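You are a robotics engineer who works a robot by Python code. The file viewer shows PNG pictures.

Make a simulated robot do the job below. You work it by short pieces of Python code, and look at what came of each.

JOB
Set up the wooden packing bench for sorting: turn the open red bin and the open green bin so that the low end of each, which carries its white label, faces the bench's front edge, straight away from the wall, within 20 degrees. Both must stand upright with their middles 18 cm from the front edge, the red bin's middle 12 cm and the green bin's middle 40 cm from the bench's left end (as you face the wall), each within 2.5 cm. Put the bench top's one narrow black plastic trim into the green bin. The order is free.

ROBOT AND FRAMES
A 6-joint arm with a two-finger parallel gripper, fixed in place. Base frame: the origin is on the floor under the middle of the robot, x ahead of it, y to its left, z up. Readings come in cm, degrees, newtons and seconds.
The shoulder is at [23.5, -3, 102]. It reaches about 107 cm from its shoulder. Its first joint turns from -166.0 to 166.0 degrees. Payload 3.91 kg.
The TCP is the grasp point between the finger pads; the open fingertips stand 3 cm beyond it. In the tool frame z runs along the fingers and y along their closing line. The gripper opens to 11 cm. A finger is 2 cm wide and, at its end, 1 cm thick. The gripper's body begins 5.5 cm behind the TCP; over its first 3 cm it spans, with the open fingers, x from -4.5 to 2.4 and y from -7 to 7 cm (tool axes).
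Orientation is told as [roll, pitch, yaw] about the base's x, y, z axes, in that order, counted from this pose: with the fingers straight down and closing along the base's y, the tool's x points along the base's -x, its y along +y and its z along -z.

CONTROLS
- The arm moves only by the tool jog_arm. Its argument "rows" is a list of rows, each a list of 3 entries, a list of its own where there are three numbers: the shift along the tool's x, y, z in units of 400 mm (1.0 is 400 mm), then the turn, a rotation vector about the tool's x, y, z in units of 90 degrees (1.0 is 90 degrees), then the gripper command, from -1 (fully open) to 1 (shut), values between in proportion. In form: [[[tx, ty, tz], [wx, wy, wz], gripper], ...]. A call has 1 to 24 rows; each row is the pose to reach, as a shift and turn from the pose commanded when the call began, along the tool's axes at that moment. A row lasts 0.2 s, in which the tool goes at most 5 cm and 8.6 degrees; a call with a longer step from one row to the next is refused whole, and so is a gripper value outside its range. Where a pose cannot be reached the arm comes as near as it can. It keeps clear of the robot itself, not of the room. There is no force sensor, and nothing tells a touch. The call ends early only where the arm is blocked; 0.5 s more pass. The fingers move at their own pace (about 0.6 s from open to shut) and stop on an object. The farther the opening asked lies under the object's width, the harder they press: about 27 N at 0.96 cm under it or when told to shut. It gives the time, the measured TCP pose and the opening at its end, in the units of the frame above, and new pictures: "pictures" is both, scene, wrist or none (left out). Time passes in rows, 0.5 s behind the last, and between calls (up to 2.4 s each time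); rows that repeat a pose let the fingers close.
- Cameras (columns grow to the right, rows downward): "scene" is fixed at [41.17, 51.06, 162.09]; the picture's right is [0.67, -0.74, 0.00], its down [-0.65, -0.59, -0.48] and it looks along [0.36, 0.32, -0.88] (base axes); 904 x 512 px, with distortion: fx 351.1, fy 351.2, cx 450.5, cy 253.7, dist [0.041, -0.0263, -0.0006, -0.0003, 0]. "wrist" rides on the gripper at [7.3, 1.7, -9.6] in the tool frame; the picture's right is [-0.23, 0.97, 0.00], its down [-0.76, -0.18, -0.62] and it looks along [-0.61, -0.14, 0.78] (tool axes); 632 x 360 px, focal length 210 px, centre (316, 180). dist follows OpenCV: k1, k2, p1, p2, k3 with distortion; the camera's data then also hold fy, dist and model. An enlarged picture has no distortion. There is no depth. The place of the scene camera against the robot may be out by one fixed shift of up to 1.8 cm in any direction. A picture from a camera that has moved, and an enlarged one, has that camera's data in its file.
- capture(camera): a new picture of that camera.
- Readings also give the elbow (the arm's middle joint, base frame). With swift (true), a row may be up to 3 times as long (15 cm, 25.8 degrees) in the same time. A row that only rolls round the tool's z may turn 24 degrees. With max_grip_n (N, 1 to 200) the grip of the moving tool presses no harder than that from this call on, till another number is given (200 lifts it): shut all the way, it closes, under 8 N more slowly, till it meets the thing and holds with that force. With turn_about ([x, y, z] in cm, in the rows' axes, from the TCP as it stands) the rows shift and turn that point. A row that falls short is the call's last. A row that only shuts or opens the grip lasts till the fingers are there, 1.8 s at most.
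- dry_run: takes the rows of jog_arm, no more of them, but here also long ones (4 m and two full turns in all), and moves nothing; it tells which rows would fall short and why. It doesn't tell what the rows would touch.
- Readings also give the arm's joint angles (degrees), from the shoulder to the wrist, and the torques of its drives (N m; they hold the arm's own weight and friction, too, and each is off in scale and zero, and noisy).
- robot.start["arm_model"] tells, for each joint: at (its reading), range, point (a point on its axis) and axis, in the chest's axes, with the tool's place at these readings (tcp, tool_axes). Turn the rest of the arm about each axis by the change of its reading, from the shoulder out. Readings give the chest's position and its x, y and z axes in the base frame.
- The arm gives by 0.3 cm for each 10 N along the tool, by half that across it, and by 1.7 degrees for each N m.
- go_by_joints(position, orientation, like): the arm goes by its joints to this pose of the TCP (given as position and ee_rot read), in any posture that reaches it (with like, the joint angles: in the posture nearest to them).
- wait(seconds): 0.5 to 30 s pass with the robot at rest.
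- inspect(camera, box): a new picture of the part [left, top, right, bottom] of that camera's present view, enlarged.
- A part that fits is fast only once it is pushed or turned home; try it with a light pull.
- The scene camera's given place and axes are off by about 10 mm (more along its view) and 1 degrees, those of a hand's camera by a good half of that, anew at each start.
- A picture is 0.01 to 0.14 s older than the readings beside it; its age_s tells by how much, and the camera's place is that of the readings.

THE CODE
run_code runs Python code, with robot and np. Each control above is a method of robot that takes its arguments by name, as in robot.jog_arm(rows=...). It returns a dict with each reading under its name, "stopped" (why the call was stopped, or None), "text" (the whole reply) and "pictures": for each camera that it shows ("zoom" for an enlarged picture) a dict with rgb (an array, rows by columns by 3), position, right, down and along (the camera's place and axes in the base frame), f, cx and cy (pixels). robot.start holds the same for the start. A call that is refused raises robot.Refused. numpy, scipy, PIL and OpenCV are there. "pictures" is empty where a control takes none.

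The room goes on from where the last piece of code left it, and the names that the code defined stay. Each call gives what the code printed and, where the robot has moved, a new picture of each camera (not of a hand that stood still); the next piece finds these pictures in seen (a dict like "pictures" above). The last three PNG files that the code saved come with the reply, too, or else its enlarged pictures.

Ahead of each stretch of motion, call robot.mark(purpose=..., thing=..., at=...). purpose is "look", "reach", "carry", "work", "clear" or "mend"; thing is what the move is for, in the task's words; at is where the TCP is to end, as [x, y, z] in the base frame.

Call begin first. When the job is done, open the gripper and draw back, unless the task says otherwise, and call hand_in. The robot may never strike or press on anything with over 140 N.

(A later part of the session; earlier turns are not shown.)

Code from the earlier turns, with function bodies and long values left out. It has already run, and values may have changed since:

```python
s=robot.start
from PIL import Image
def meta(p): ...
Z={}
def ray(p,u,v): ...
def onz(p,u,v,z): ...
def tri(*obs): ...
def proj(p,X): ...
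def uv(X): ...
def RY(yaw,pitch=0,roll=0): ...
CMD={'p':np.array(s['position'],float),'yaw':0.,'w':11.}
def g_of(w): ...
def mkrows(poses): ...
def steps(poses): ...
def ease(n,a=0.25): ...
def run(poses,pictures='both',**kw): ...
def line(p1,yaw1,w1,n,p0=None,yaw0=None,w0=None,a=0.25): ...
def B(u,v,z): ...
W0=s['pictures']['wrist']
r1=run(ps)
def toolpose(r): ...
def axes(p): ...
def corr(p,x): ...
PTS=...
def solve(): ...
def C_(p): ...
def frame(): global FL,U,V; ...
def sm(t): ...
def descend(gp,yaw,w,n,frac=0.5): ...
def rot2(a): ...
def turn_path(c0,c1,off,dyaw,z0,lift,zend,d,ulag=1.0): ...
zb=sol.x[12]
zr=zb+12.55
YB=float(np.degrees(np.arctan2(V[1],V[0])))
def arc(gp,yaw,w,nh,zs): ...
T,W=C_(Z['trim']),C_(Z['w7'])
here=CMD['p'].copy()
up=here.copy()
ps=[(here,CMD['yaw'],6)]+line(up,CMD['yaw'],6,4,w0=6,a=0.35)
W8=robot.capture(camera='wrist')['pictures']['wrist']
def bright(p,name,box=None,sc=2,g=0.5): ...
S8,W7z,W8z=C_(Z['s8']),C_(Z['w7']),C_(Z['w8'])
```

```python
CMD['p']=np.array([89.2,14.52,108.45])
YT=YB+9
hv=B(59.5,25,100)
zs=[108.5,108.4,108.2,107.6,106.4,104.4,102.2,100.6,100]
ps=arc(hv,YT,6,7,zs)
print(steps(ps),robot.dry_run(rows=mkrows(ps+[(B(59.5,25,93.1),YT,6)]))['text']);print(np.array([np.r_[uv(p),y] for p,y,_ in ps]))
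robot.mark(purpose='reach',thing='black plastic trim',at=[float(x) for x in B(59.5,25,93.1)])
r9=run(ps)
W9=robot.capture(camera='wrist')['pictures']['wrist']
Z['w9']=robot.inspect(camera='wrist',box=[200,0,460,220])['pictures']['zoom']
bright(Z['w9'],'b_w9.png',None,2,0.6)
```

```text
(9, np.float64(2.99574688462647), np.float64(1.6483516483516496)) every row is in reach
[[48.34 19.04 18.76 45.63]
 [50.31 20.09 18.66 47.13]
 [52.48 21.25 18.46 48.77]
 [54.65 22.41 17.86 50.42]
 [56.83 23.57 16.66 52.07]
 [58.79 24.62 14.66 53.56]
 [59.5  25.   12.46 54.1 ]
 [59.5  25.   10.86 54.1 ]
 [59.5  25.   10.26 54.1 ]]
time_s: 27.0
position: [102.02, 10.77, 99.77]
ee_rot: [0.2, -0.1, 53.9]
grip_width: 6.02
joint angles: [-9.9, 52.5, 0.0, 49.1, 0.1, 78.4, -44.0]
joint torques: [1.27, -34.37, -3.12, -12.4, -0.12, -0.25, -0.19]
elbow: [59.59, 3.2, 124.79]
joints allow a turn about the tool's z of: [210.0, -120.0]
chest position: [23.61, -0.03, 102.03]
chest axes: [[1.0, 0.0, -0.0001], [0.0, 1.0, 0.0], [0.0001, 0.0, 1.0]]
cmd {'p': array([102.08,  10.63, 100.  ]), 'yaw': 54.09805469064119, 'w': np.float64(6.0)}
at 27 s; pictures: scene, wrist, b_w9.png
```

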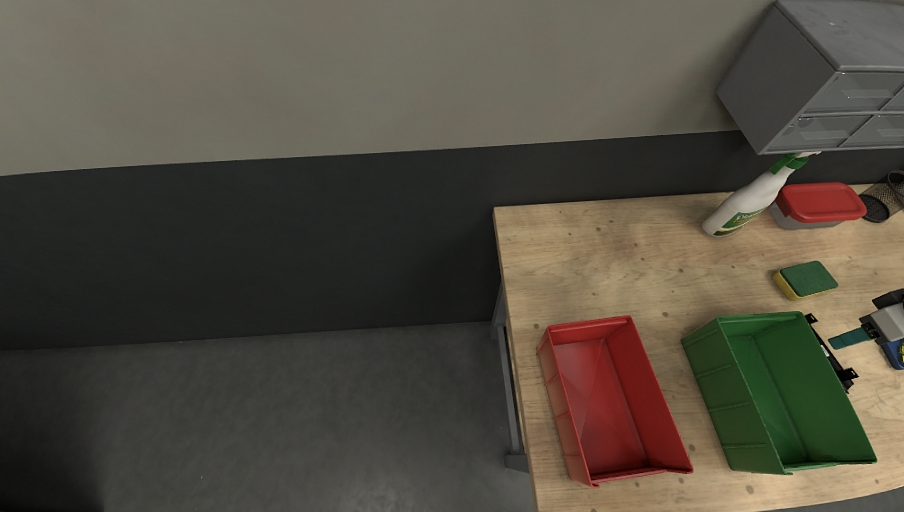

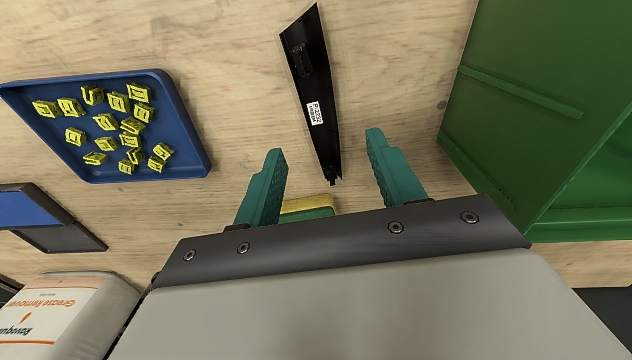

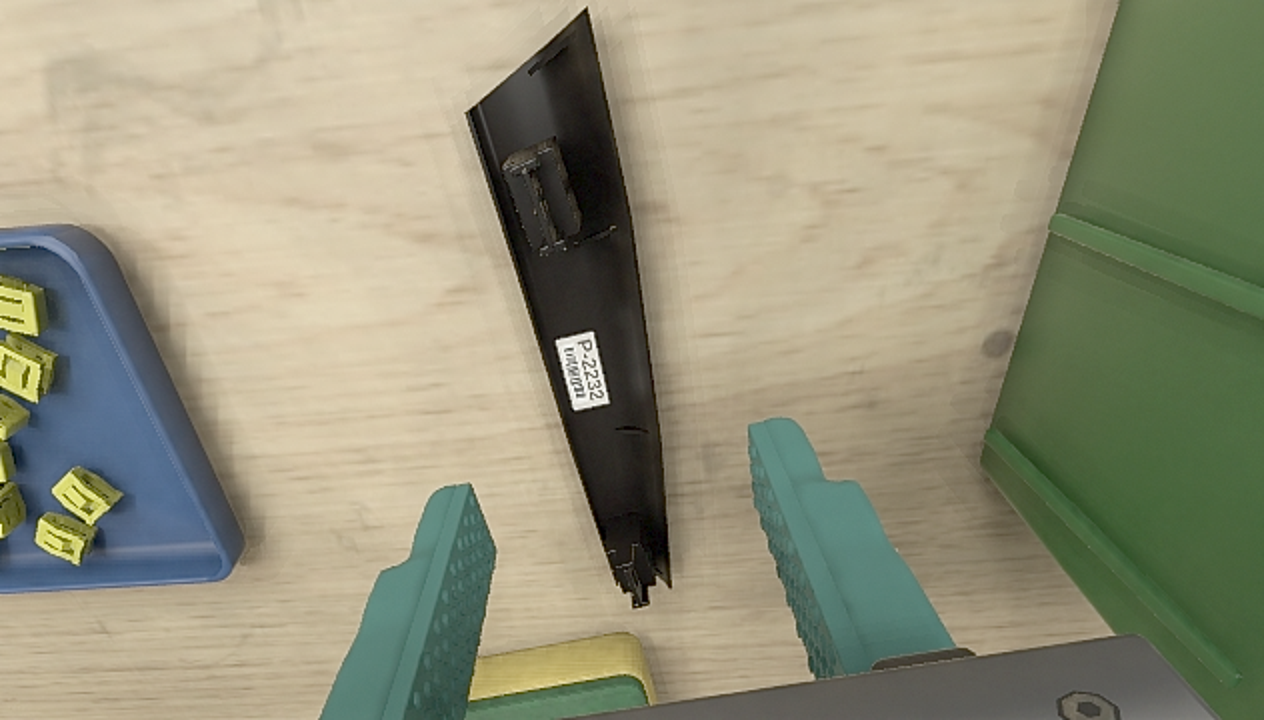

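```python
A9=Z['w9']
PTS.pop('r2in',None)
PTS['labNR']=(0,[(Z['s8'],405.5,277),(Z['w7'],299.3,196.7),(Z['w8'],321,134),(A9,277.5,169)])
PTS['labFR']=(0,[(Z['s8'],365.5,223),(Z['w7'],333.7,235),(Z['w8'],343,168),(A9,286.5,205)])
PTS['labNL']=(0,[(Z['w7'],322.3,188.7),(A9,296.5,165.5)])
PTS['labFL']=(0,[(Z['w7'],354,227.7),(A9,304.5,202.5)])
PTS['nearR']=(0,[(Z['s8'],540.5,423),(Z['w7'],177,88),(Z['w8'],236,38),(A9,233,56),(Z['trim'],565,370)])
PTS['nearL']=(0,[(Z['trim'],521,447),(Z['w7'],217,36),(A9,293.5,4)])
PTS['farL']=(0,[(Z['w7'],440,329),(A9,335.5,293)])
Xk=onz(C_(A9),498.5,172,zb);print('knot',uv(Xk),proj(C_(seen['scene']),Xk),proj(C_(Z['w7']),Xk),proj(C_(W8),Xk))
sol,P3=solve();XC=sol.x[:12];zb=sol.x[12];frame();zr=zb+12.55
for n in ['labNR','labFR','labNL','labFL','nearR','nearL','farL']: print(n,uv(P3[n]),P3[n][2].round(2),[ (proj(corr(p,XC),P3[n])-[u,v]).round(1).tolist() for p,u,v in PTS[n][1]])
pt,Rt=toolpose(r9);print('tcp',uv(pt))
for nm,z,pts in [('L',1.7,[(587,8),(628,205),(650,345),(661,440),(671,585)]),('R',0.9,[(466,112),(510,260),(545,370),(580,480),(612,570)])]:
    print(nm,[(Rt.T@(onz(C_(A9),a/2,b/2,zb+z)-pt))[:2] for a,b in pts])
print('fingers',[(Rt.T@(onz(C_(A9),a/2,b/2,pt[2]-3)-pt))[:2] for a,b in [(470,484),(496,550),(749,425),(752,490)]])
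print('bin rib feet',[uv(onz(C_(A9),a/2,b/2,zb+0.5)) for a,b in [(1052,222),(988,436)]])
```

```text
knot [47.76 24.65  0.  ] [759.28 356.21] [621.61 147.51] [330.45 132.66]
cams [-0.19 -0.24  0.02  0.92 -1.12  0.9  -0.33  0.18 -1.08  0.11 -0.82 -0.36] zb 89.76305302394495 +- 0.24853954934029382 cost 24.68823923763892 max 2.4199547271517035
FL [42.29 34.93 89.76] BL [88.09 80.74 89.76] depth 64.78068079649472
angles -44.97366311432432 -44.947908369667196 45.00530122678945 -44.92969410978006
bench angle -44.971303571438874
labNR [60.74 23.52  0.53] 90.29 [[0.3, 0.9], [-0.3, -2.1], [-0.8, 0.6], [0.4, 1.1]]
labFR [60.42 25.73  0.51] 90.28 [[0.0, -0.0], [-1.5, -2.1], [0.6, 1.0], [0.4, 0.5]]
labNL [59.64 23.35  0.62] 90.39 [[-0.9, -1.1], [0.3, 0.6]]
labFL [59.32 25.57  0.63] 90.39 [[-0.2, -0.3], [0.1, 0.2]]
nearR [62.24 17.95  0.91] 90.67 [[-0.2, -0.6], [-1.2, -1.7], [-0.4, 1.9], [0.4, 0.1], [-1.0, -0.2]]
nearL [59.25 16.34  1.83] 91.59 [[-4.6, -0.2], [-3.7, -0.0], [0.5, 0.2]]
farL [57.59 31.63  1.72] 91.48 [[1.5, 4.9], [-0.6, -2.5]]
tcp [59.33 25.13 10.01]
L [array([8.69, 1.39]), array([4.92, 1.52]), array([1.47, 1.44]), array([-1.38,  1.27]), array([-6.87,  0.7 ])]
R [array([ 7.56, -1.81]), array([ 4.24, -1.77]), array([ 1.17, -1.66]), array([-2.58, -1.52]), array([-6.37, -1.27])]
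fingers [array([ 1.19, -3.  ]), array([-0.67, -2.99]), array([1.21, 3.2 ]), array([-0.38,  3.13])]
bin rib feet [array([47.6 , 21.47,  0.5 ]), array([47.55, 27.51,  0.5 ])]
at 27 s; pictures: none, as the robot has not moved
```

```python
gp=CMD['p']+RY(CMD['yaw'])@np.array([0.8,-0.2,0]);gp[2]=93.3
ps=descend(gp,CMD['yaw'],5.5,5,frac=0.6)+[(gp,CMD['yaw'],0)]
print(steps(ps))
robot.mark(purpose='reach',thing='black plastic trim',at=[float(x) for x in gp])
r10=run(ps,max_grip_n=15)
Z['w10']=robot.inspect(camera='wrist',box=[200,0,460,220])['pictures']['zoom']
# hand body width, from the first hover picture
H=C_(Z['hand1']);pa,Ra=toolpose(r1)
for n,a,dz in [('rail near left',(277,253),5.5),('housing top near left',(292,205),9.0),('housing top far left',(281,42),9.0),('screwL',(315,243),6),('screwLi',(389,239),6),('screwRi',(573,229),6)]:
    print(n,Ra.T@(onz(H,*a,pa[2]+dz)-pa))
```

```text
(6, np.float64(2.072594334545546), np.float64(0.0))
time_s: 30.3
position: [101.84, 10.03, 93.19]
ee_rot: [0.1, 0.0, 53.9]
grip_width: 2.92
joint angles: [-9.5, 54.2, 0.0, 54.8, 0.0, 71.1, -44.5]
joint torques: [0.83, -34.84, -3.3, -12.25, -0.07, -0.17, -0.24]
elbow: [60.39, 3.1, 123.94]
joints allow a turn about the tool's z of: [210.0, -120.0]
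chest position: [23.61, -0.03, 102.03]
chest axes: [[1.0, 0.0, -0.0001], [0.0, 1.0, 0.0], [0.0001, 0.0, 1.0]]
cmd {'p': array([101.77,   9.86,  93.3 ]), 'yaw': 54.09805469064119, 'w': 0}
rail near left [ 2.34  5.38 -5.52]
housing top near left [ 2.14  5.68 -9.02]
housing top far left [-2.65  5.07 -9.02]
screwL [ 2.27  4.4  -6.02]
screwLi [ 2.28  2.29 -6.01]
screwRi [ 2.31 -2.93 -5.99]
at 30 s; pictures: scene, wrist, 067_zoom.png
```

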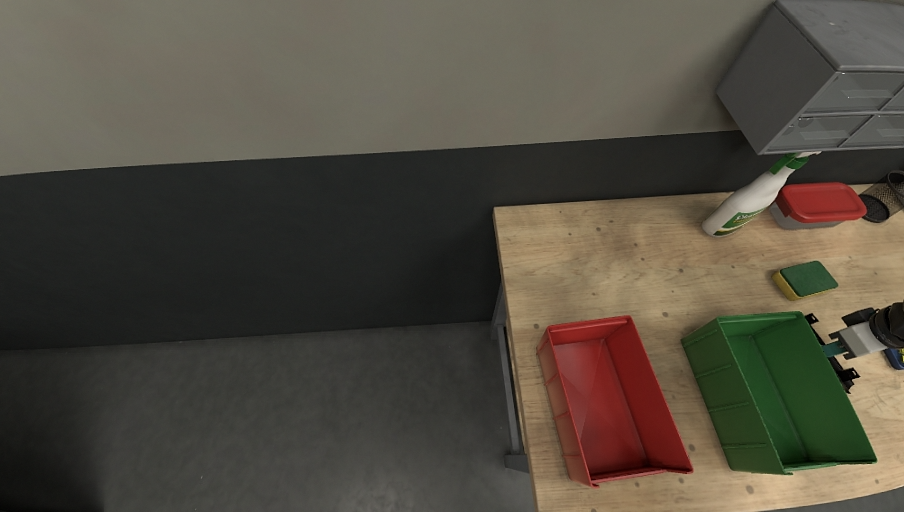

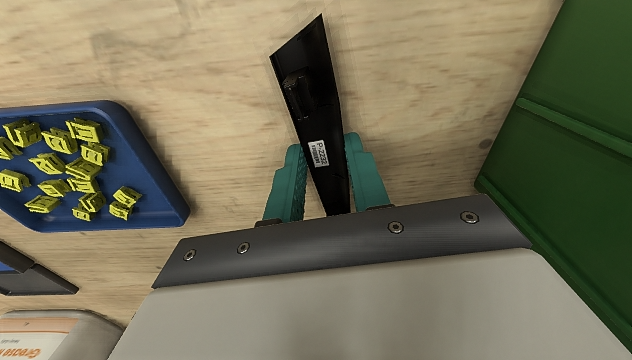

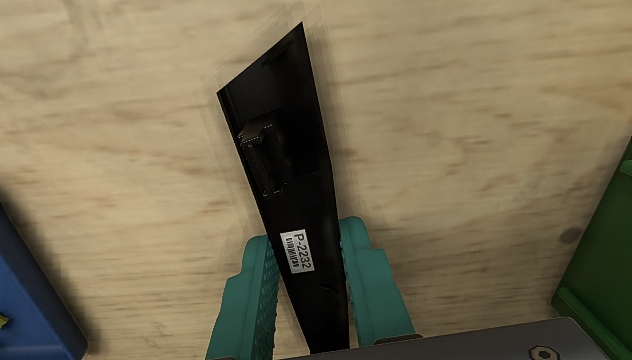

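```python
p0=CMD['p'].copy();y0=CMD['yaw'];hv=B(40.2,17.1,106.5)
zs=[94,96,99,102.2,105.2,107.5,108.8,109.3,109.3,109.0,108.3,107.3,106.5]
es=[0,0,0.005,0.025,0.08,0.18,0.32,0.48,0.64,0.79,0.91,0.98,1]
ps=[]
for z,e in zip(zs,es):
    p=p0+(hv-p0)*e;p[2]=z;ps.append((p,y0+(YB-y0)*e,0))
print(steps(ps));print(np.array([np.r_[uv(p),y] for p,y,_ in ps]))
robot.mark(purpose='carry',thing='black plastic trim',at=[float(x) for x in B(40.2,17.1,93.7)])
r11=run(ps)
W11=robot.capture(camera='wrist')['pictures']['wrist']
Z['s11']=robot.inspect(camera='scene',box=[660,290,904,490])['pictures']['zoom']
Image.fromarray(W11['rgb']).resize((1264,720),Image.BICUBIC).save('b_w11.png');Image.fromarray(Z['s11']['rgb']).save('b_s11.png')
```

```text
(13, np.float64(3.3779759491160166), np.float64(1.4399999999999977))
[[59.8  24.31  4.24 54.1 ]
 [59.8  24.31  6.24 54.1 ]
 [59.7  24.27  9.24 54.05]
 [59.31 24.13 12.44 53.87]
 [58.23 23.73 15.44 53.38]
 [56.27 23.01 17.74 52.48]
 [53.53 22.   19.04 51.22]
 [50.39 20.85 19.54 49.78]
 [47.25 19.69 19.54 48.34]
 [44.32 18.61 19.24 46.99]
 [41.96 17.75 18.54 45.91]
 [40.59 17.24 17.54 45.28]
 [40.2  17.1  16.74 45.1 ]]
time_s: 33.4
position: [82.67, 18.82, 106.48]
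ee_rot: [-0.2, -0.1, 45.1]
grip_width: 0.0
joint angles: [-20.3, 24.7, 0.0, 87.4, -0.1, 67.7, -24.7]
joint torques: [1.28, -24.52, -2.81, -12.15, -0.17, -0.28, -0.18]
elbow: [44.13, 4.47, 139.35]
joints allow a turn about the tool's z of: [190.0, -140.0]
chest position: [23.61, -0.02, 102.03]
chest axes: [[1.0, 0.0, -0.0001], [0.0, 1.0, 0.0], [0.0001, 0.0, 1.0]]
cmd {'p': array([ 82.81,  18.61, 106.5 ]), 'yaw': 45.09805469064119, 'w': 0}
at 33 s; pictures: scene, wrist, b_w11.png, b_s11.png
```

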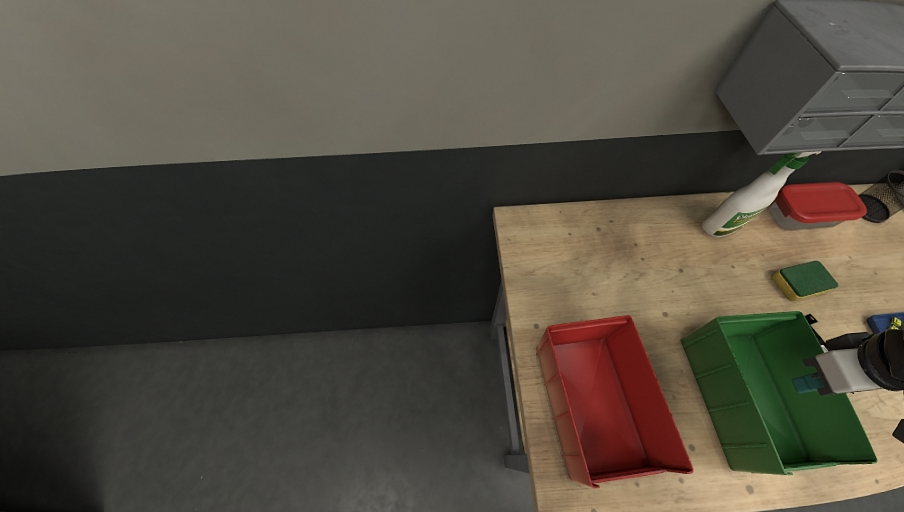

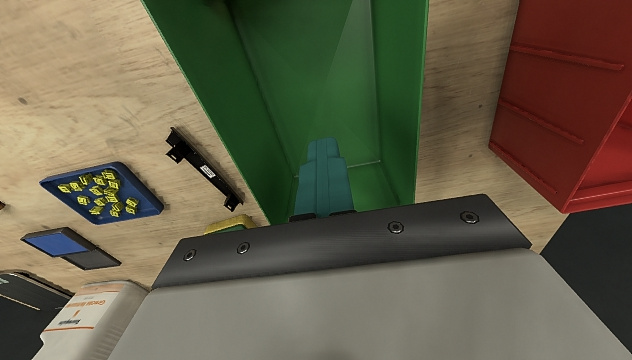

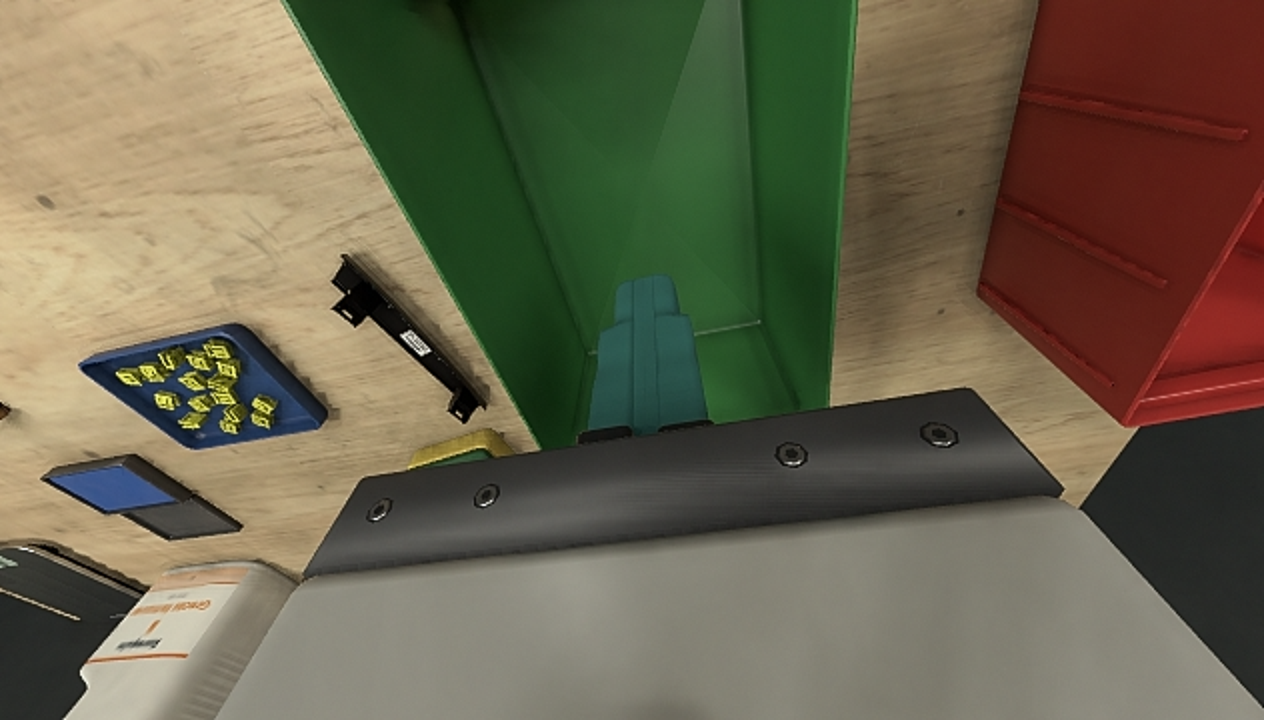

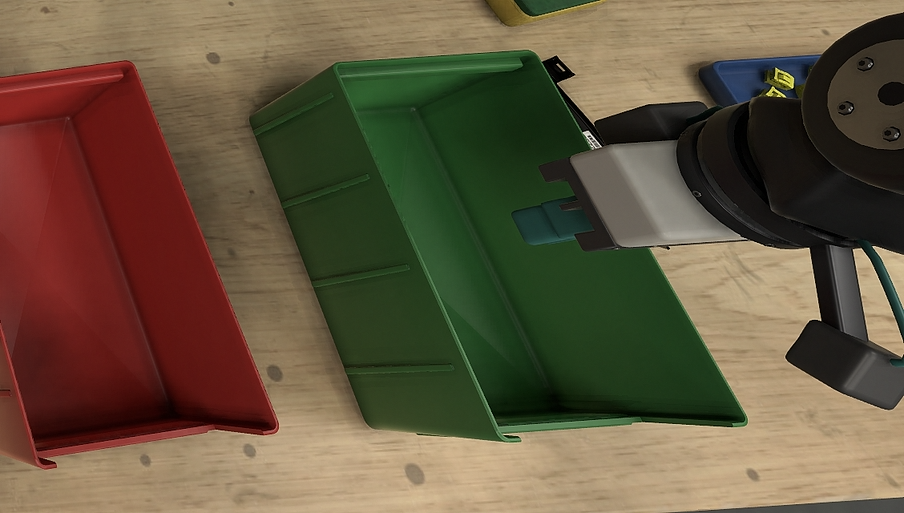

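```python
Z['w11']=robot.inspect(camera='wrist',box=[150,118,270,218])['pictures']['zoom']
for n in ['labNR','labFR','labNL','labFL','nearR','nearL','farL']: print(n,proj(C_(Z['w11']),P3[n]),proj(C_(Z['w10']),P3[n]))
bright(Z['w11'],'b_w11.png',(130,10,470,360),3)
bright(Z['w10'],'b_w10.png',(180,0,430,360),3,0.45)
bright(Z['w9'],'b_w9.png',(210,0,370,160),6,0.45)
pt,Rt=toolpose(r11)
print('bin walls in tool frame',[(Rt.T@(onz(C_(W11),a/2,b/2,zr)-pt))[:2] for a,b in [(283,0),(540,445),(856,0),(830,400)]])
```

```text
labNR [290.14 177.26] [279.45 234.05]
labFR [323.6  214.59] [290.84 274.36]
labNL [309.71 170.72] [304.32 229.93]
labFL [342.67 209.27] [313.7  271.74]
nearR [172.57  75.97] [217.35  94.02]
nearL [200.72  32.41] [303.95  24.29]
farL [431.05 313.89] [350.2  371.22]
bin walls in tool frame [array([10.7 , -7.88]), array([-8.05, -7.8 ]), array([7.13, 7.01]), array([-7.93,  7.11])]
at 33 s; pictures: b_w11.png, b_w10.png, b_w9.png
```

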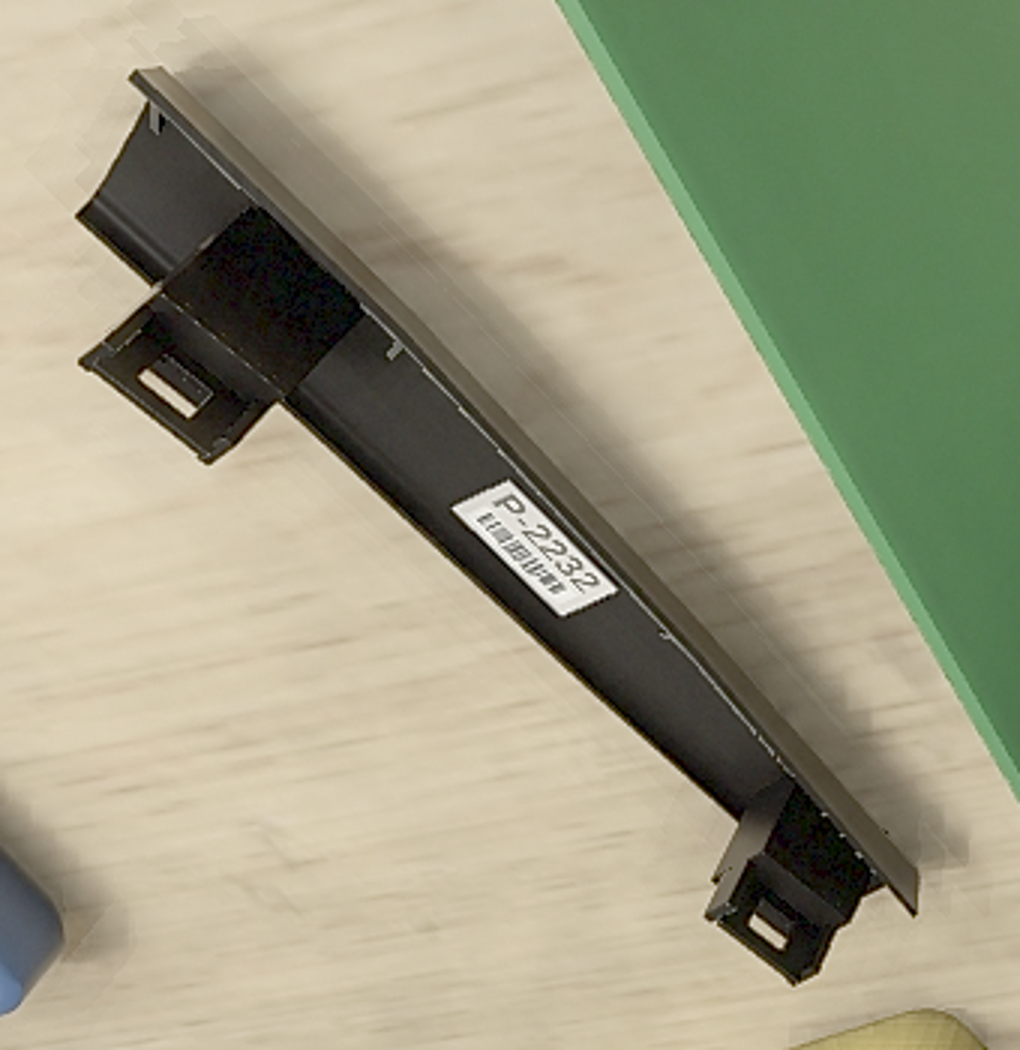

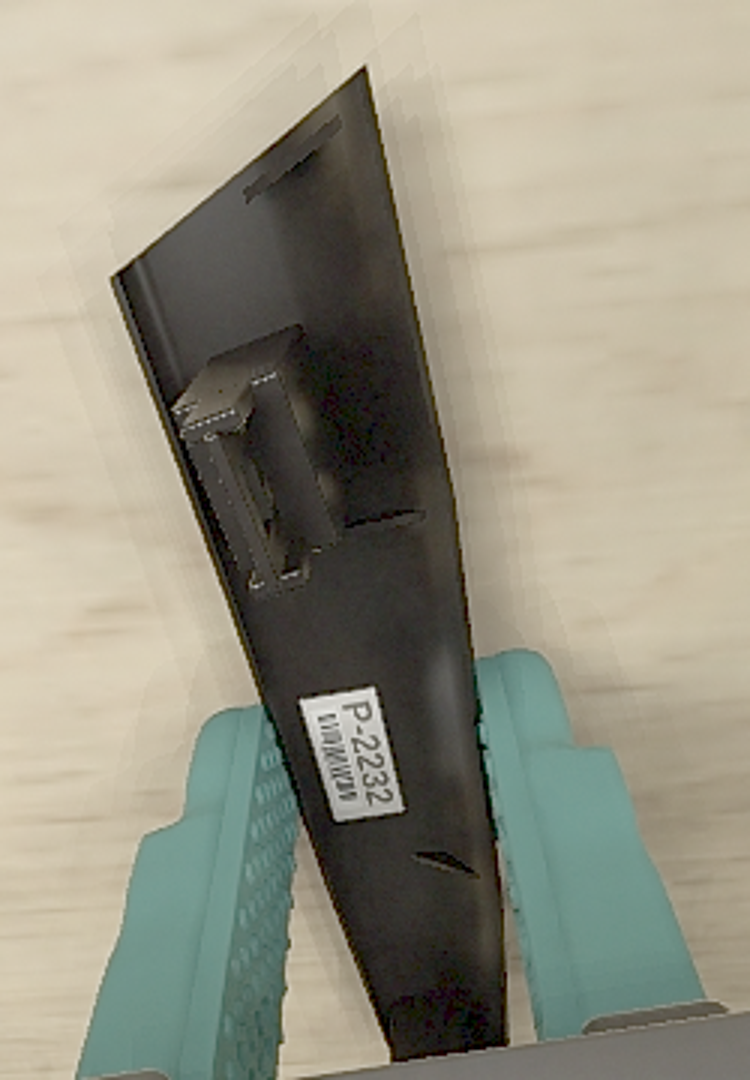

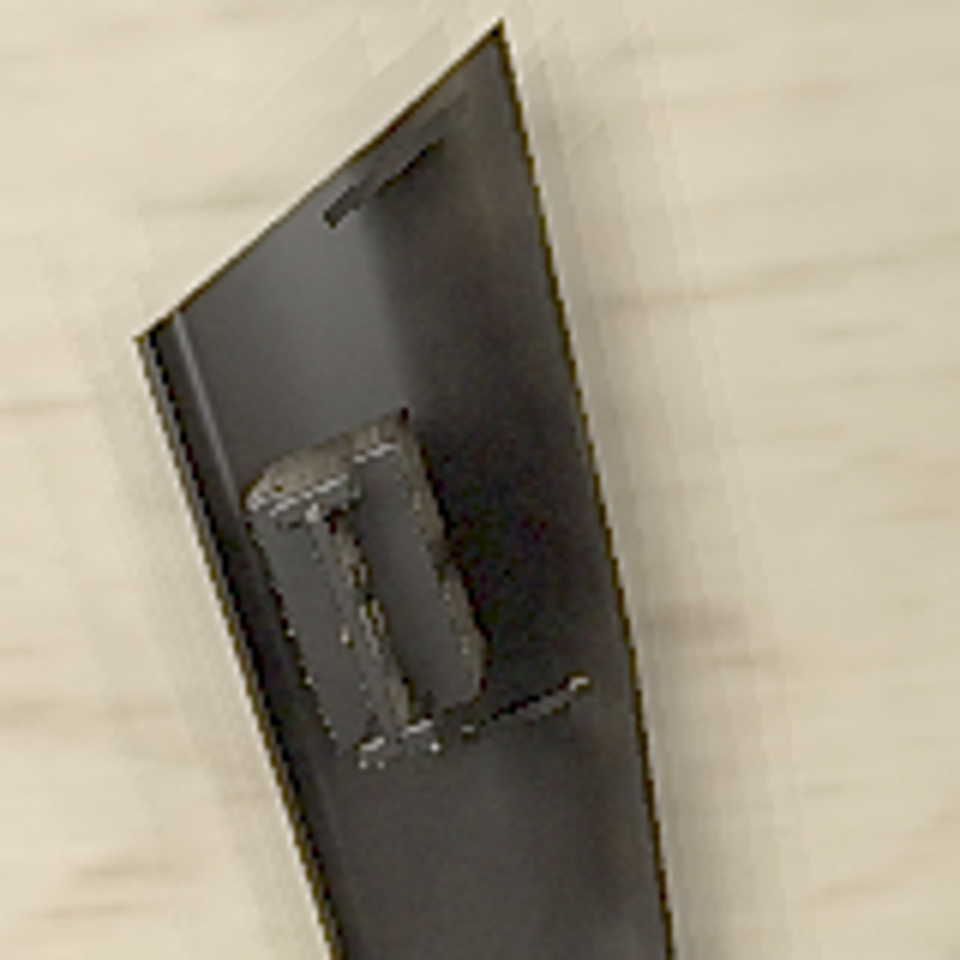

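```python
w7,w9,w10,w11,st=[C_(Z[k]) for k in ('w7','w9','w10','w11','trim')]
TP={
'tabN':[(w7,183.3,148),(w9,257,85),(w10,243,143.5),(st,608.8,308)],
'tabF':[(w7,228.3,186),(w9,272,126.5),(w10,267,197),(st,538.8,230)],
'blkNL':[(w7,213.3,121.7),(w9,276.7,73.8),(w10,273.3,124),(st,538,328.8)],
'blkFL':[(w7,257.3,161.3),(w9,290.8,115),(w10,293.3,180),(st,470.8,251)],
'blkNR':[(w7,190.7,135.3),(w9,250.8,82.8),(w10,237.3,136.7)],
'baseNL':[(w7,242.7,88.3),(w9,278,68.3),(w10,280.7,108.3)],
'nearL':[(w7,216,36),(w9,293.5,3.5),(w10,301.7,22),(st,521,447)],
'nearR':[(w7,177,88),(w9,232.7,56.3),(w10,217,92),(st,565,370)],
'labNR':[(w7,299.3,196.7),(w9,277.5,169),(w10,280,232.7)],
'labFL':[(w7,354,227.7),(w9,304.5,202.5),(w10,315.3,270.7)],
}
T3={}
pt,Rt=toolpose(r10)
for n,o in TP.items():
    X,e=tri(*o);T3[n]=X;print(n,uv(X),e,'tool',Rt.T@(X-pt))
# present pose: same points in the last wrist picture
NOW={'tabN':(78,363),'tabF':(207,463),'blkNL':(163,288),'blkFL':(290,394),'nearL':(132,78),'nearR':(77,214),'labNR':(452,508),'labFL':(618,592)}
for n,(a,b) in NOW.items():
    X=onz(w11,130+a/3,10+b/3,T3[n][2]);print(n,uv(X),X-T3[n])
Z['s11t']=robot.inspect(camera='scene',box=[790,305,850,355])['pictures']['zoom']
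```

```text
tabN [61.06 18.88  3.73] [0.04, 0.08, 0.1, 0.01] tool [ 5.73 -0.45 -0.3 ]
tabF [60.6  20.57  3.66] [0.08, 0.07, 0.1, 0.03] tool [ 3.99 -0.26 -0.23]
blkNL [60.24 18.64  2.83] [0.04, 0.07, 0.08, 0.03] tool [5.85 0.4  0.6 ]
blkFL [59.76 20.36  2.81] [0.08, 0.09, 0.09, 0.01] tool [4.07 0.61 0.62]
blkNR [61.39 18.92  2.75] [0.08, 0.06, 0.08] tool [ 5.74 -0.79  0.67]
baseNL [60.19 18.61  0.69] [0.04, 0.02, 0.04] tool [5.86 0.45 2.74]
nearL [59.27 16.33  1.83] [0.1, 0.01, 0.06, 0.06] tool [7.98 1.71 1.59]
nearR [62.24 17.95  0.92] [0.06, 0.03, 0.06, 0.01] tool [ 6.83 -1.48  2.5 ]
labNR [60.72 23.47  0.62] [0.09, 0.05, 0.05] tool [ 1.15 -0.83  2.81]
labFL [59.29 25.53  0.66] [0.02, 0.04, 0.05] tool [-1.11  0.27  2.76]
tabN [61.79 18.83  3.73] [ 0.49 -0.55  0.  ]
tabF [61.24 20.53  3.66] [ 0.42 -0.49  0.  ]
blkNL [60.9  18.49  2.83] [ 0.37 -0.57  0.  ]
blkFL [60.32 20.23  2.81] [ 0.31 -0.49  0.  ]
nearL [60.29 16.24  1.83] [ 0.66 -0.79  0.  ]
nearR [63.03 18.    0.92] [ 0.59 -0.53  0.  ]
labNR [61.14 23.48  0.62] [ 0.3  -0.29  0.  ]
labFL [59.53 25.38  0.66] [ 0.07 -0.28  0.  ]
at 33 s; pictures: 074_zoom.png
```

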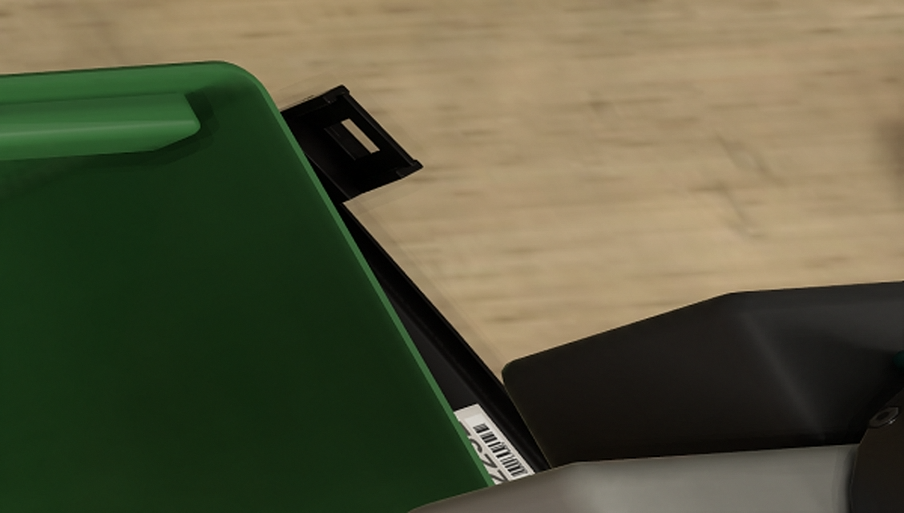

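```python
YT=YB+18
hv=B(61.1,19.55,99.3)
zs=[107,107.7,108.2,108.3,108.2,107.8,106.8,105,102.6,100.4,99.3]
ps=arc(hv,YT,4,9,zs)
print(steps(ps));print(np.array([np.r_[uv(p),y,w] for p,y,w in ps]))
robot.mark(purpose='mend',thing='black plastic trim',at=[float(x) for x in B(61.1,19.55,94.85)])
r12=run(ps,max_grip_n=200)
W12=robot.capture(camera='wrist')['pictures']['wrist']
Z['w12']=robot.inspect(camera='wrist',box=[220,30,420,220])['pictures']['zoom']
bright(Z['w12'],'b_w12.png',(180,0,480,360),3,0.5)
```

```text
(11, np.float64(3.159995305085586), np.float64(2.564102564102569))
[[40.95 17.19 17.24 45.75  0.14]
 [43.21 17.45 17.94 47.69  0.58]
 [46.18 17.8  18.44 50.25  1.15]
 [49.16 18.15 18.54 52.82  1.72]
 [52.14 18.5  18.44 55.38  2.28]
 [55.12 18.85 18.04 57.94  2.85]
 [58.09 19.2  17.04 60.51  3.42]
 [60.35 19.46 15.24 62.45  3.86]
 [61.1  19.55 12.84 63.1   4.  ]
 [61.1  19.55 10.64 63.1   4.  ]
 [61.1  19.55  9.54 63.1   4.  ]]
time_s: 36.6
position: [99.29, 5.81, 99.5]
ee_rot: [-0.1, -0.1, 63.2]
grip_width: 4.04
joint angles: [-6.6, 46.4, 0.0, 60.8, 0.0, 72.7, -56.6]
joint torques: [1.13, -33.08, -3.09, -12.95, -0.03, -0.14, -0.27]
elbow: [57.25, 1.03, 128.5]
joints allow a turn about the tool's z of: [220.0, -110.0]
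chest position: [23.62, -0.03, 102.03]
chest axes: [[1.0, 0.0, -0.0001], [0.0, 1.0, 0.0], [0.0001, 0.0, 1.0]]
cmd {'p': array([99.33,  5.58, 99.3 ]), 'yaw': 63.09805469064119, 'w': np.float64(4.0)}
at 37 s; pictures: scene, wrist, b_w12.png
```

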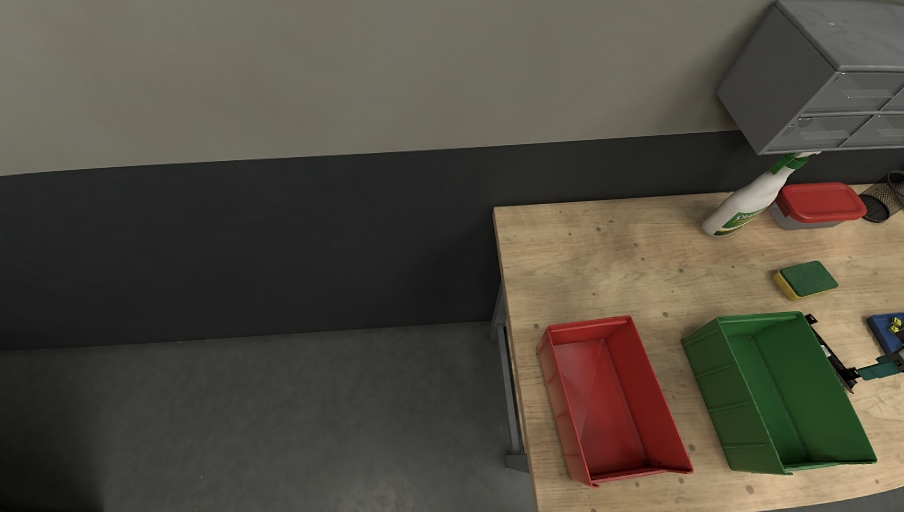

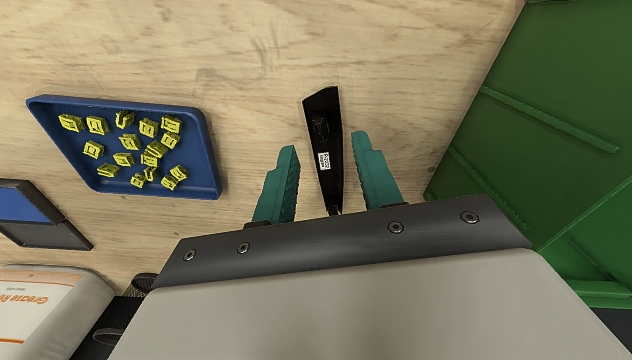

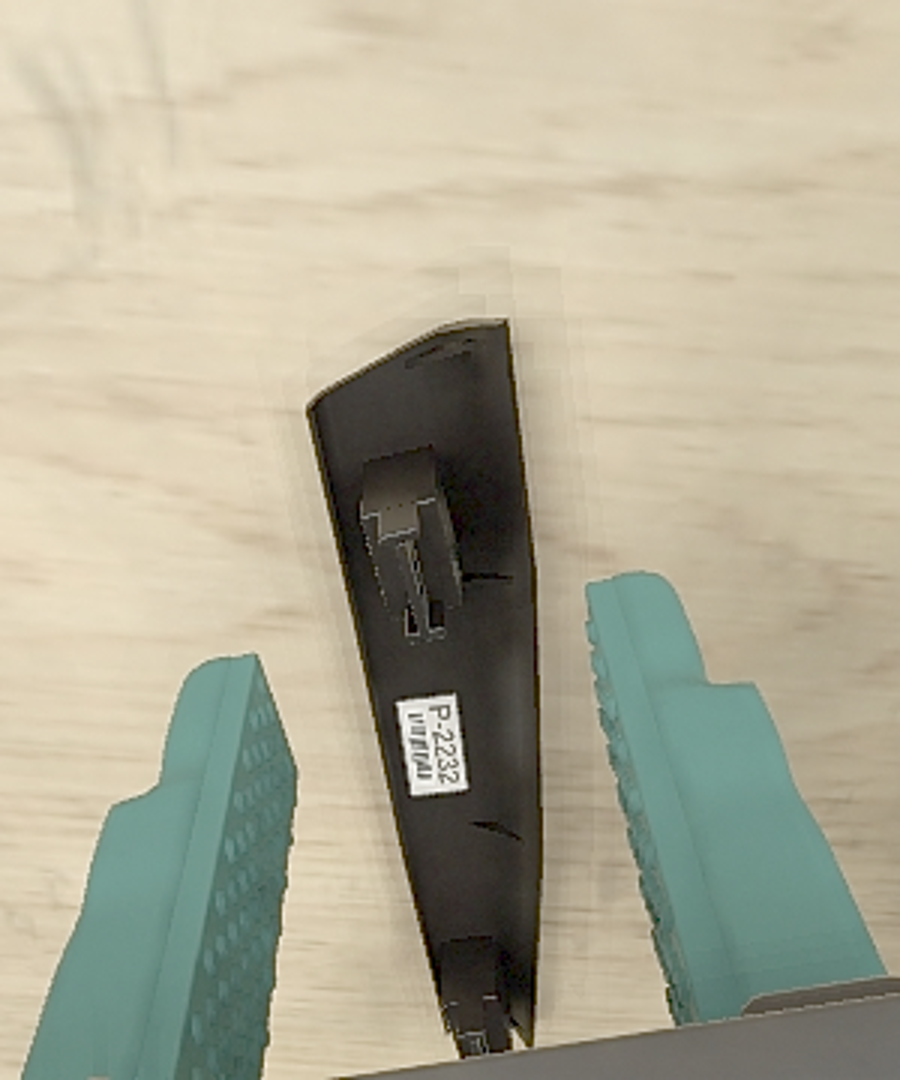

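```python
w12=C_(Z['w12']);pt,Rt=toolpose(r12)
N12={'blkNL':(438,498),'blkNR':(361,516),'blkFL':(462,592),'baseNL':(432,446),'nearL':(507,319),'nearR':(306,409),'labNR':(396,701),'labFL':(468,790),'tabN':(380,543),'tabF':(406,637)}
for n,(a,b) in N12.items():
    X=onz(w12,180+a/3,b/3,T3[n][2]);s_=''
    if n in NOW:
        Y,e=tri((w12,180+a/3,b/3),(w11,130+NOW[n][0]/3,10+NOW[n][1]/3));s_=(Rt.T@(Y-pt),round(Y[2]-zb,2),e)
    print(n,Rt.T@(X-pt),round(T3[n][2]-zb,2),s_)
print('far',Rt.T@(onz(w12,180+532/3,1043/3,zb+1.7)-pt))
print('fingers',[(Rt.T@(onz(w12,180+a/3,b/3,pt[2]-3)-pt))[:2] for a,b in [(257,654),(297,768),(586,584)]])
Z['s12']=robot.inspect(camera='scene',box=[825,345,904,400])['pictures']['zoom']
```

```text
blkNL [1.3  0.24 6.91] 2.83 (array([1.17, 0.21, 7.12]), np.float64(2.62), [0.04, 0.04])
blkNR [ 1.25 -0.97  6.98] 2.75 
blkFL [-0.3   0.29  6.93] 2.81 (array([-0.6 ,  0.22,  7.22]), np.float64(2.52), [0.15, 0.15])
baseNL [1.33 0.18 9.05] 0.69 
nearL [3.29 1.69 7.89] 1.83 (array([3.19, 1.67, 7.95]), np.float64(1.78), [0.09, 0.09])
nearR [ 2.45 -1.63  8.81] 0.92 (array([ 2.32, -1.68,  9.05]), np.float64(0.68), [0.05, 0.05])
labNR [-3.3  -1.5   9.13] 0.62 (array([-3.51, -1.56,  9.36]), np.float64(0.38), [0.06, 0.06])
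labFL [-5.61 -0.56  9.08] 0.66 (array([-5.83, -0.6 ,  9.3 ]), np.float64(0.45), [0.06, 0.06])
tabN [ 1.18 -0.67  6.01] 3.73 (array([ 1.1 , -0.69,  6.14]), np.float64(3.6), [0.02, 0.02])
tabF [-0.44 -0.65  6.08] 3.66 (array([-0.63, -0.71,  6.28]), np.float64(3.46), [0.09, 0.09])
far [-12.07  -0.38   8.06]
fingers [array([ 1.36, -2.18]), array([-0.44, -2.17]), array([1.39, 2.01])]
at 37 s; pictures: 079_zoom.png
```

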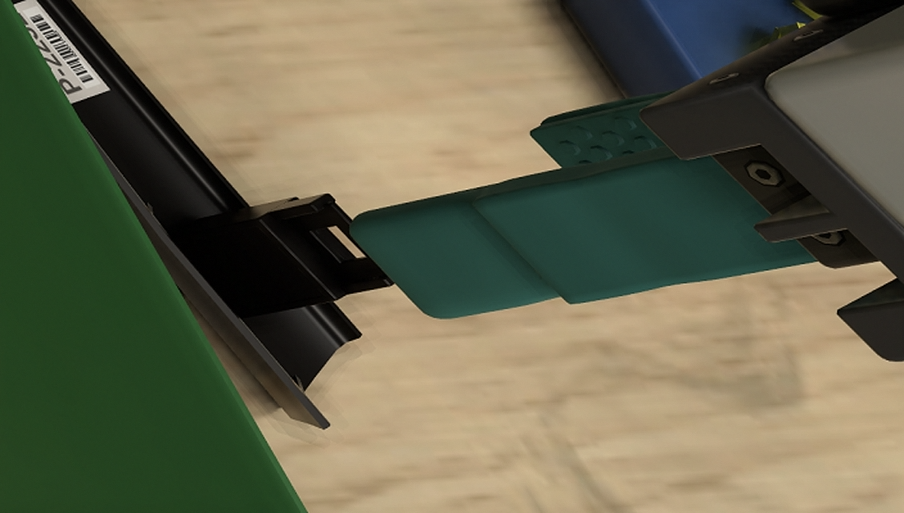

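```python
s12=C_(Z['s12'])
for n,a,b in [('tip R far',(530,132),(297,768)),('tabN',(393,286),(380,543)),('tabF',(330,195),(406,637)),('blkNL',(335,300),(438,498)),('blkFL',(270,218),(462,592)),('nearL',(326,428),(507,319)),('nearR',(361,335),(306,409))]:
    X,e=tri((s12,*a),(w12,180+b[0]/3,b[1]/3));print(n,Rt.T@(X-pt),e)
# fingertip depth from the opening's scale
for p,r_,w,(a,b) in [(W0,s,10.98,((248,154),(403,122))),(Z['w1c'],r1,6.4,((184,120),(468,60))),(Z['w9'],r9,6.02,((235,242),(374.5,212.5))),(Z['w12'],r12,4.04,((180+257/3,654/3),(180+586/3,584/3)))]:
    q,Rq=toolpose(r_);A=Rq.T@(onz(C_(p),*a,q[2]-3)-q);Bq=Rq.T@(onz(C_(p),*b,q[2]-3)-q);print(w,A,Bq,Bq[1]-A[1])
```

```text
tip R far [-0.72 -2.32  3.28] [0.12, 0.12]
tabN [ 1.08 -0.67  6.47] [0.1, 0.1]
tabF [-0.66 -0.74  6.32] [0.11, 0.11]
blkNL [1.12 0.17 7.13] [0.09, 0.09]
blkFL [-0.56  0.17  7.05] [0.21, 0.21]
nearL [3.16 1.65 8.05] [0.1, 0.1]
nearR [ 2.29 -1.72  9.08] [0.08, 0.08]
10.98 [ 1.04 -5.93  3.  ] [1.02 5.32 3.  ] 11.24625544757177
6.4 [ 1.18 -3.34  3.01] [1.23 3.24 2.99] 6.582872267039436
6.02 [ 1.19 -3.    2.99] [1.21 3.2  3.01] 6.198437844234267
4.04 [ 1.36 -2.18  3.  ] [1.39 2.01 2.99] 4.19140231407904
at 37 s; pictures: none, as the robot has not moved
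```

```python
gp=CMD['p']+RY(CMD['yaw'])@np.array([0.0,-0.25,0]);gp[2]=94.45
ps=descend(gp,CMD['yaw'],2.6,5,frac=0.4)+[(gp,CMD['yaw'],0)]
robot.mark(purpose='mend',thing='black plastic trim',at=[float(x) for x in gp])
r13=run(ps)
Z['w13']=robot.inspect(camera='wrist',box=[240,70,400,220])['pictures']['zoom']
Z['s13']=robot.inspect(camera='scene',box=[815,340,894,400])['pictures']['zoom']
bright(Z['w13'],'b_w13.png',(150,0,480,360),2.5,0.5);bright(Z['s13'],'b_s13.png',None,1,0.55)
```

```text
time_s: 38.6
position: [99.61, 5.66, 94.39]
ee_rot: [0.0, -0.1, 63.2]
grip_width: 1.11
joint angles: [-6.5, 48.8, 0.0, 63.2, 0.0, 67.9, -56.7]
joint torques: [0.63, -34.1, -2.93, -12.17, -0.14, -0.2, -0.24]
elbow: [58.45, 1.16, 127.18]
joints allow a turn about the tool's z of: [220.0, -110.0]
chest position: [23.61, -0.03, 102.03]
chest axes: [[1.0, 0.0, -0.0001], [0.0, 1.0, 0.0], [0.0001, 0.0, 1.0]]
cmd {'p': array([99.55,  5.46, 94.45]), 'yaw': 63.09805469064119, 'w': 0}
at 39 s; pictures: scene, wrist, b_w13.png, b_s13.png
```

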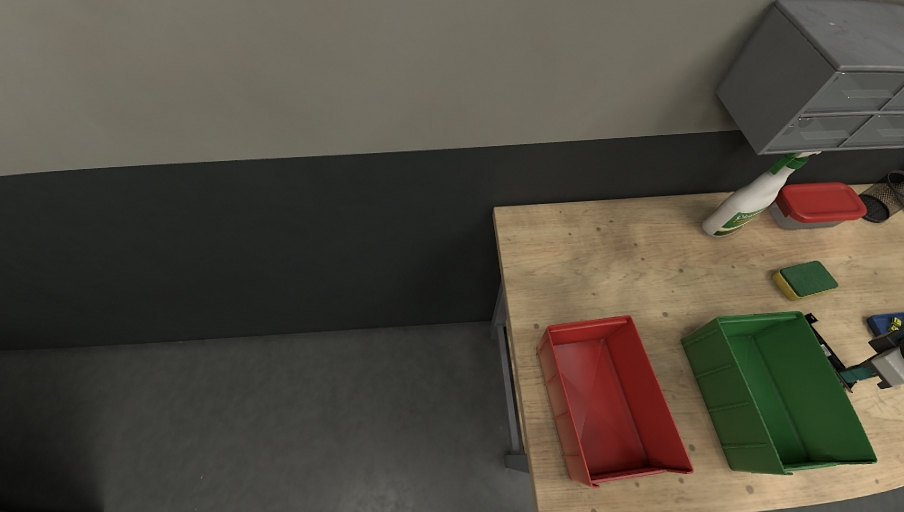

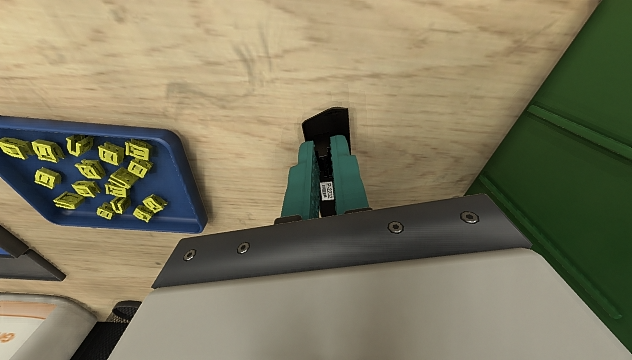

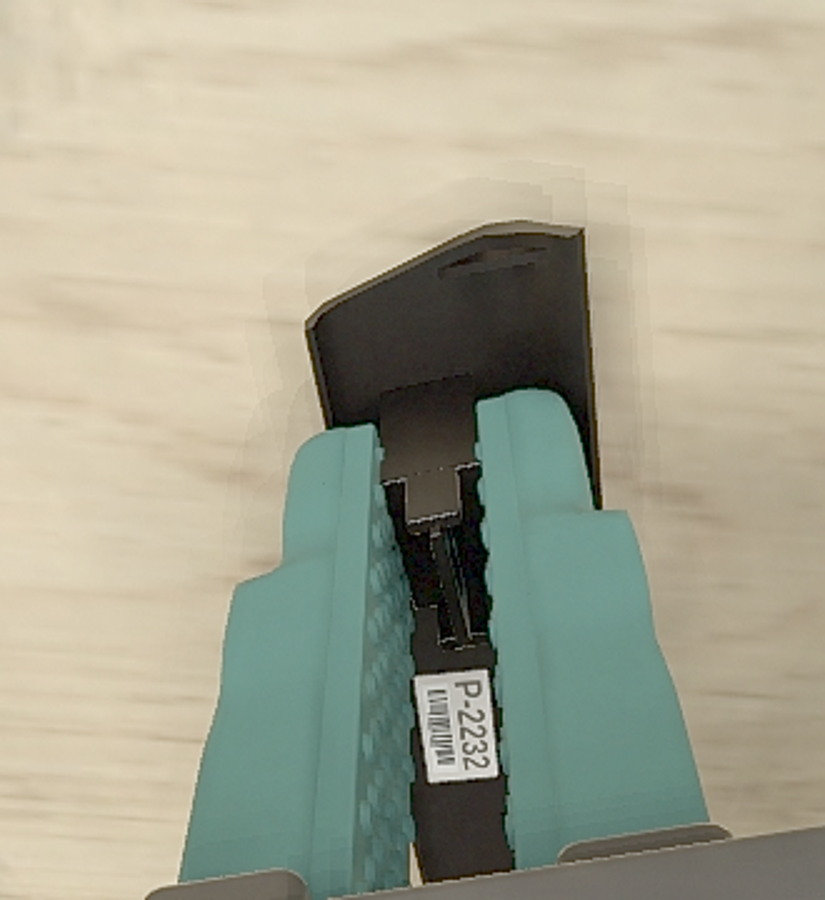

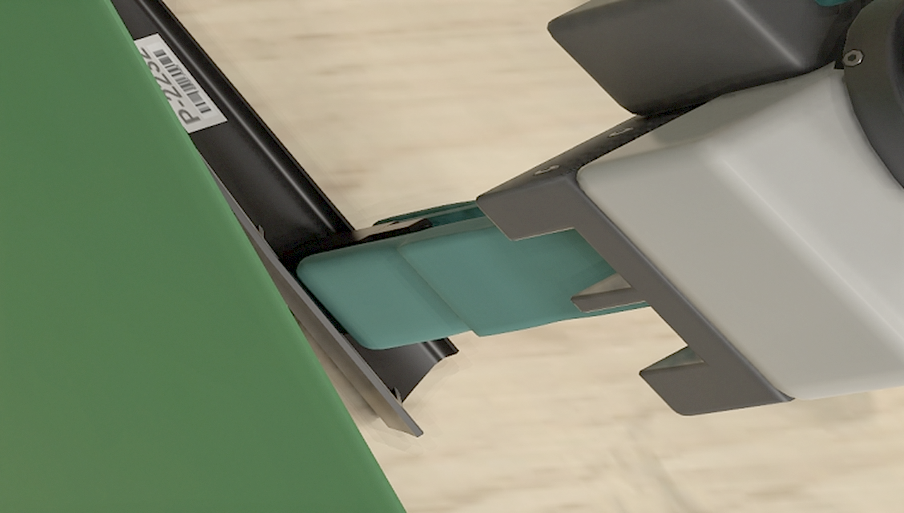

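```python
p0=CMD['p'].copy();y0=CMD['yaw'];hv=B(40.45,12.2,108)
zs=[95,96.8,99.7,103,106.2,108.7,110.2,110.8,110.8,110.5,109.8,108.8,108]
es=[0,0,0.005,0.02,0.07,0.17,0.31,0.47,0.63,0.78,0.9,0.975,1]
ps=[]
for z,e in zip(zs,es):
    p=p0+(hv-p0)*e;p[2]=z;ps.append((p,y0+(YB-y0)*e,0))
print(steps(ps))
robot.mark(purpose='carry',thing='black plastic trim',at=[float(x) for x in B(40.45,12.2,94.9)])
r14=run(ps)
W14=robot.capture(camera='wrist')['pictures']['wrist']
Z['s14']=robot.inspect(camera='scene',box=[660,290,904,490])['pictures']['zoom']
Image.fromarray(W14['rgb']).resize((1264,720),Image.BICUBIC).save('b_w14.png');Image.fromarray(Z['s14']['rgb']).save('b_s14.png')
```

```text
(13, np.float64(3.5974236349157924), np.float64(2.8800000000000026))
time_s: 41.7
position: [79.48, 15.28, 108.08]
ee_rot: [0.1, -0.2, 45.3]
grip_width: 1.1
joint angles: [-18.0, 18.7, 0.0, 94.1, 0.1, 67.2, -27.3]
joint torques: [0.36, -22.53, -3.15, -12.06, -0.09, -0.27, -0.21]
elbow: [40.26, 2.45, 141.21]
joints allow a turn about the tool's z of: [200.0, -140.0]
chest position: [23.61, -0.03, 102.03]
chest axes: [[1.0, 0.0, -0.0001], [0.0, 1.0, 0.0], [0.0001, 0.0, 1.0]]
cmd {'p': array([ 79.53,  14.97, 108.  ]), 'yaw': 45.09805469064119, 'w': 0}
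at 42 s; pictures: scene, wrist, b_w14.png, b_s14.png
```

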